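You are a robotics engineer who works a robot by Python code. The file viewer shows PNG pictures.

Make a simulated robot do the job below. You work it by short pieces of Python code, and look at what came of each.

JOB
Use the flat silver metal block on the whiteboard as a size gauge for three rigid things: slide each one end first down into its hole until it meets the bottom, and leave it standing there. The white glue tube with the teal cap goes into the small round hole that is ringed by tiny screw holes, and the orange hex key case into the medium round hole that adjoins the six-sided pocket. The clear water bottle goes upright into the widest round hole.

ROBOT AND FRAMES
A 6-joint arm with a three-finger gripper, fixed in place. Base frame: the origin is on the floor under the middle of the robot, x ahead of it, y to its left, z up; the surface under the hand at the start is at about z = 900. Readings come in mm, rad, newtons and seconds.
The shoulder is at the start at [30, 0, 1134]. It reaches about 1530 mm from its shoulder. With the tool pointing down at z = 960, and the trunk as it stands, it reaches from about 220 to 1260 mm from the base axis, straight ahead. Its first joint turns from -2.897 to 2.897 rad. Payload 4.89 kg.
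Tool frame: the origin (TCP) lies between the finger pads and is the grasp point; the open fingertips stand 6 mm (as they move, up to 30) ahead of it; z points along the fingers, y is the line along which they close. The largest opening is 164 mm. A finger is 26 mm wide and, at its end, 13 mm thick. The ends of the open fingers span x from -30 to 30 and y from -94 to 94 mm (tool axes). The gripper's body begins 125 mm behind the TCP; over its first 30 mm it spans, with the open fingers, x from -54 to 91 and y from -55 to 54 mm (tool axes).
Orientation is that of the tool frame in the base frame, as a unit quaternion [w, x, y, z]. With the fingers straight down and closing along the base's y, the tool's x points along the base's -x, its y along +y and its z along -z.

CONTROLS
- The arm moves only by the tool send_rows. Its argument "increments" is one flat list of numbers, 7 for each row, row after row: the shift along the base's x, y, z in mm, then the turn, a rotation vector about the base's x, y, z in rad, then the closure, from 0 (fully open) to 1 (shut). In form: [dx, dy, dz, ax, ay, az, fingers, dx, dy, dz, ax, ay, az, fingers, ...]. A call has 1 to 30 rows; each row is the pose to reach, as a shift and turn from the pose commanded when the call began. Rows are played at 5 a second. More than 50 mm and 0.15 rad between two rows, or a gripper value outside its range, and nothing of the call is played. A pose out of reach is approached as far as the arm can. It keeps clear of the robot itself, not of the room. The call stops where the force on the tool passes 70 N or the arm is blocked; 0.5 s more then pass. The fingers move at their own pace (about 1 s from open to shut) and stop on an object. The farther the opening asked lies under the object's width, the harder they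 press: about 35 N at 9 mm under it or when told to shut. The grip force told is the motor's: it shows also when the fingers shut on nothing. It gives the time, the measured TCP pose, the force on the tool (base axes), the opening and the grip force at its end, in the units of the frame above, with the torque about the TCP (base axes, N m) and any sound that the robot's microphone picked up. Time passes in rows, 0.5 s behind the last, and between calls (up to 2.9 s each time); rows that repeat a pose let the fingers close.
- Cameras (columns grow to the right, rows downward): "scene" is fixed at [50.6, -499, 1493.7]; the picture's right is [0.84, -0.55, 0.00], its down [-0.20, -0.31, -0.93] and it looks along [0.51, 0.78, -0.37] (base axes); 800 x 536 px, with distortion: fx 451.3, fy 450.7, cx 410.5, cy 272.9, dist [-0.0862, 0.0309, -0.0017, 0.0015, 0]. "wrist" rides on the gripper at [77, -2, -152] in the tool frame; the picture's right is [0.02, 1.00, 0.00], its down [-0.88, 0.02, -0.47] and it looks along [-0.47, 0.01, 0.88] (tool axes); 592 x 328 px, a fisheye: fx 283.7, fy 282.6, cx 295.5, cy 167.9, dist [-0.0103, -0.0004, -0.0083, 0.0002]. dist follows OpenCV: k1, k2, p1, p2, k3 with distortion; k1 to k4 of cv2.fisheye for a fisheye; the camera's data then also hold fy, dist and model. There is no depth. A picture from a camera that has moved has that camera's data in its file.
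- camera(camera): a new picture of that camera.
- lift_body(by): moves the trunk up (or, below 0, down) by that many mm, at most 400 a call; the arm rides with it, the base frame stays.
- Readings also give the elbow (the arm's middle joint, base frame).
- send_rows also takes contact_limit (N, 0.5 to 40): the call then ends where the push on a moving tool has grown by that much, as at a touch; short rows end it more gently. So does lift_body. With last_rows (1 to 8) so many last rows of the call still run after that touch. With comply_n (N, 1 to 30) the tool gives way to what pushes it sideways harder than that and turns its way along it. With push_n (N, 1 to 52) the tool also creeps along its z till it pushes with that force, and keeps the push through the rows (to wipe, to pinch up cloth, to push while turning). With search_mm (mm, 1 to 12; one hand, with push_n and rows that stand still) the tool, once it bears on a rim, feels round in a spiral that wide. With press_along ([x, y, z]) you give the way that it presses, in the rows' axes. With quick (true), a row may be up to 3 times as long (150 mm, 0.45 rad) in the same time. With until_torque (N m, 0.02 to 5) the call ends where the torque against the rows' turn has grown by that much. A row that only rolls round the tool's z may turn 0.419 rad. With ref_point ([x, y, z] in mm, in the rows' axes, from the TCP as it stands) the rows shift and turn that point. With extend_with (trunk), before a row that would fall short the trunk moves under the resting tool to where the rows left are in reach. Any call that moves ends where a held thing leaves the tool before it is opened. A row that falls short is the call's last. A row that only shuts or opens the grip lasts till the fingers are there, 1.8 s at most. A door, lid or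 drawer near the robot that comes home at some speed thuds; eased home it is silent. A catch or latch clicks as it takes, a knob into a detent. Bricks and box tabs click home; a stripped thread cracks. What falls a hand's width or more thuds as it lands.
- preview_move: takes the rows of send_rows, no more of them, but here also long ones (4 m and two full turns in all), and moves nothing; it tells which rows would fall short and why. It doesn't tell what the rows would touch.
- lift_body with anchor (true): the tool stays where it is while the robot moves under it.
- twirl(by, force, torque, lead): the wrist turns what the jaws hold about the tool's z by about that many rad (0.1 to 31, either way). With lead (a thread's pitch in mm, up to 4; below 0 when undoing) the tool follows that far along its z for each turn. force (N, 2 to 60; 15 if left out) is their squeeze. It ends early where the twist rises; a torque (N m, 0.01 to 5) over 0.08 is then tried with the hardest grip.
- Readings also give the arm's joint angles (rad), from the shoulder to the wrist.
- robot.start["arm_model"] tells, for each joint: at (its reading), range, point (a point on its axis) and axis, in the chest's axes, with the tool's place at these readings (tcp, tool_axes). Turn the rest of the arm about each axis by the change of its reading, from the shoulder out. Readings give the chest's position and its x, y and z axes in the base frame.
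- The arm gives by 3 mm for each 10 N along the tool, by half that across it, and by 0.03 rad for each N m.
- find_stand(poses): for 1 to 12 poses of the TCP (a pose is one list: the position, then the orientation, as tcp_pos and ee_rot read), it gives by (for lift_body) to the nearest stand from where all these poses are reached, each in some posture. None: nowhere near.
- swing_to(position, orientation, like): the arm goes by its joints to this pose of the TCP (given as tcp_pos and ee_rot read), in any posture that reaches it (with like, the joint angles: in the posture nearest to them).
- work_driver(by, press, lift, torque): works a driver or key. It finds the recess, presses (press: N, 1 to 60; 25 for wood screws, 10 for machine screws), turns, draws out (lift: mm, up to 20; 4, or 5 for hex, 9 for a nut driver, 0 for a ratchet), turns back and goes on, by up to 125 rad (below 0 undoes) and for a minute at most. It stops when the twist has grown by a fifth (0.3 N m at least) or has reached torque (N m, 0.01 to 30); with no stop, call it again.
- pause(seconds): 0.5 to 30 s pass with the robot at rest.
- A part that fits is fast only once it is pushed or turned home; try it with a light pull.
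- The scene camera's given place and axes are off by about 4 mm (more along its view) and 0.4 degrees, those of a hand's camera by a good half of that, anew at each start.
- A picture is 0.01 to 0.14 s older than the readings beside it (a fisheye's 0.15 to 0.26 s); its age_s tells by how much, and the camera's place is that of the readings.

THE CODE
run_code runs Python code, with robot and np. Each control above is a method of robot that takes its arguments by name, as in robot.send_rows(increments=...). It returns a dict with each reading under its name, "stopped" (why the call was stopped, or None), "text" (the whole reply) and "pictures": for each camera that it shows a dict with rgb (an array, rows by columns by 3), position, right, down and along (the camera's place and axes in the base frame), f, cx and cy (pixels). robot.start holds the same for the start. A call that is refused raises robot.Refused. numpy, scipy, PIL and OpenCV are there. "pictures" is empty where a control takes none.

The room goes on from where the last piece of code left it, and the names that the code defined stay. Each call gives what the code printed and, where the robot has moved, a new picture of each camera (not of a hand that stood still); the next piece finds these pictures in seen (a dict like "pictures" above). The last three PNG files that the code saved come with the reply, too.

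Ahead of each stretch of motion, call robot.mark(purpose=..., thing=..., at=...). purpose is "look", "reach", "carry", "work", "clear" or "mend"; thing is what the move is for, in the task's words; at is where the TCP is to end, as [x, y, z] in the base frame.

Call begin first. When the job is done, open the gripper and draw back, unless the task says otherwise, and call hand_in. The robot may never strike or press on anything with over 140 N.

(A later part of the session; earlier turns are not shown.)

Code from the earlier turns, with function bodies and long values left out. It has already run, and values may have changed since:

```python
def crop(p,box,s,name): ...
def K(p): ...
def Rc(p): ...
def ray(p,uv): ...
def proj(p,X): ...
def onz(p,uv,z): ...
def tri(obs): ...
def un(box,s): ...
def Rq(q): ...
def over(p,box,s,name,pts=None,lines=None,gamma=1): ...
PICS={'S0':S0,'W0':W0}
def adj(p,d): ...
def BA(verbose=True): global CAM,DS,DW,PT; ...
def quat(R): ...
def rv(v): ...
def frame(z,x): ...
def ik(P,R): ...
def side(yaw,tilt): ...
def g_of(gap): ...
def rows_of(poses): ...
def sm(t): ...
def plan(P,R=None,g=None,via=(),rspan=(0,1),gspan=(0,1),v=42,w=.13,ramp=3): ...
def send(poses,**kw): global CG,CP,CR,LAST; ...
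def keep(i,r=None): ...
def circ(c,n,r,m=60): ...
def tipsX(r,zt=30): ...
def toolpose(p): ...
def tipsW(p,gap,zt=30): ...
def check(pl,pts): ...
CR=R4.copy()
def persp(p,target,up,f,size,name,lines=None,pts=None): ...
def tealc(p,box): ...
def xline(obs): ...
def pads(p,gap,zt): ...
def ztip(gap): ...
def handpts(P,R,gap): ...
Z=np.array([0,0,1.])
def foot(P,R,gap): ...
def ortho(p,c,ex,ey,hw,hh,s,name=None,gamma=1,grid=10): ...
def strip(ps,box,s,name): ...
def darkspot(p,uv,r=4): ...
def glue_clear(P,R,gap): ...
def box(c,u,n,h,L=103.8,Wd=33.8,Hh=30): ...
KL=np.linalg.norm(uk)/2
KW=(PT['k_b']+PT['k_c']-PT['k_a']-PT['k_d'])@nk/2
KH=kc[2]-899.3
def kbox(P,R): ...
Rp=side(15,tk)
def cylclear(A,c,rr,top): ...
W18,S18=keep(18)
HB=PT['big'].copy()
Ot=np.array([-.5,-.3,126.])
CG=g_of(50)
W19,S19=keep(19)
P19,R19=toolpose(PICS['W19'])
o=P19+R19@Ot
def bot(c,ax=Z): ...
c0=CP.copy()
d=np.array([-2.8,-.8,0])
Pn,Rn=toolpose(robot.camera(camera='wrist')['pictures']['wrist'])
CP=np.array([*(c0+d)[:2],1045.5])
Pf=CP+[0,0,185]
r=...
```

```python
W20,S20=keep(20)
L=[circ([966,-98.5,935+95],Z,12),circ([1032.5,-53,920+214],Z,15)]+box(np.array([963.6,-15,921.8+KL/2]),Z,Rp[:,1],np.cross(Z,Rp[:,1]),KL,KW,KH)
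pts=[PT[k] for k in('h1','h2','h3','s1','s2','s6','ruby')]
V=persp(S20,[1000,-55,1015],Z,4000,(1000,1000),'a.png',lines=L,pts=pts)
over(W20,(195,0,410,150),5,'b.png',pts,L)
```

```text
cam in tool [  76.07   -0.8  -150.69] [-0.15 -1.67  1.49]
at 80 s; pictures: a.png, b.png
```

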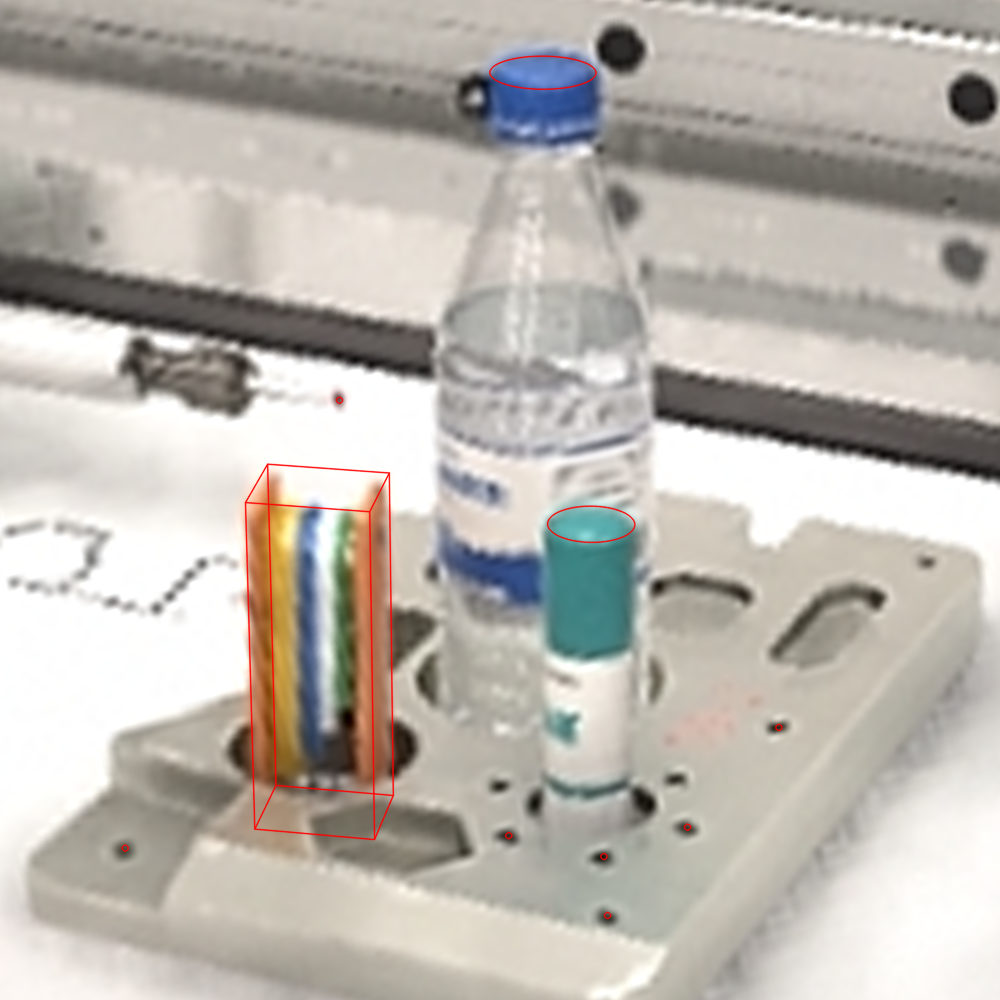

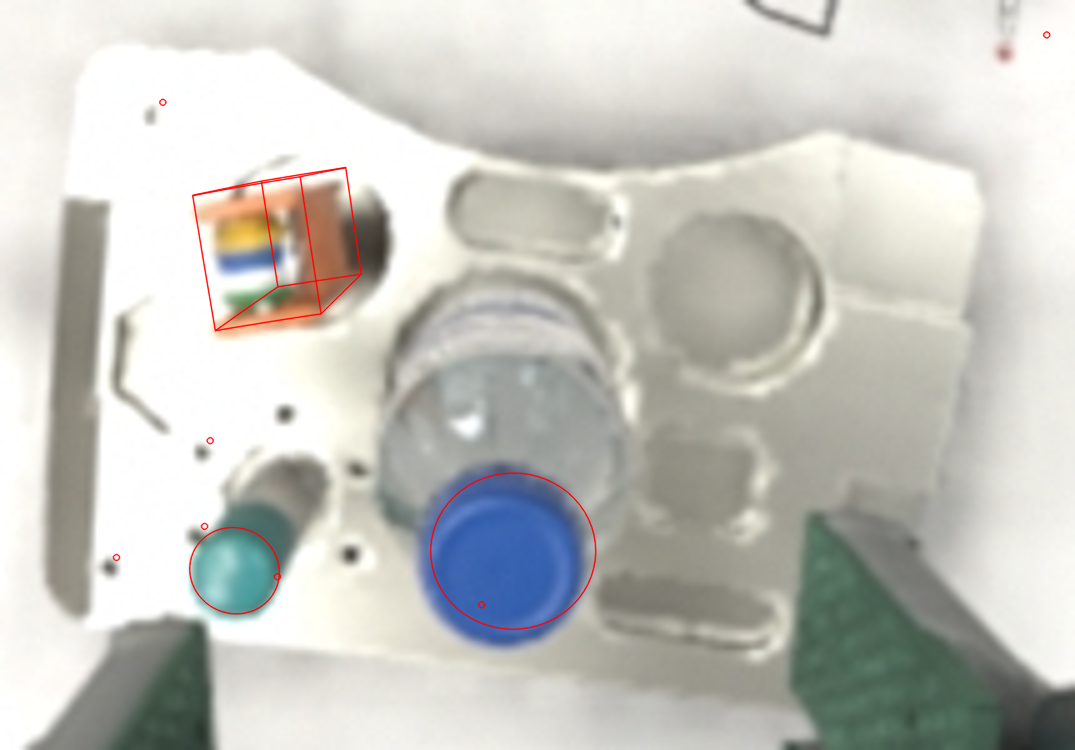

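Request:
hand_in()

```text
Handed in.
```

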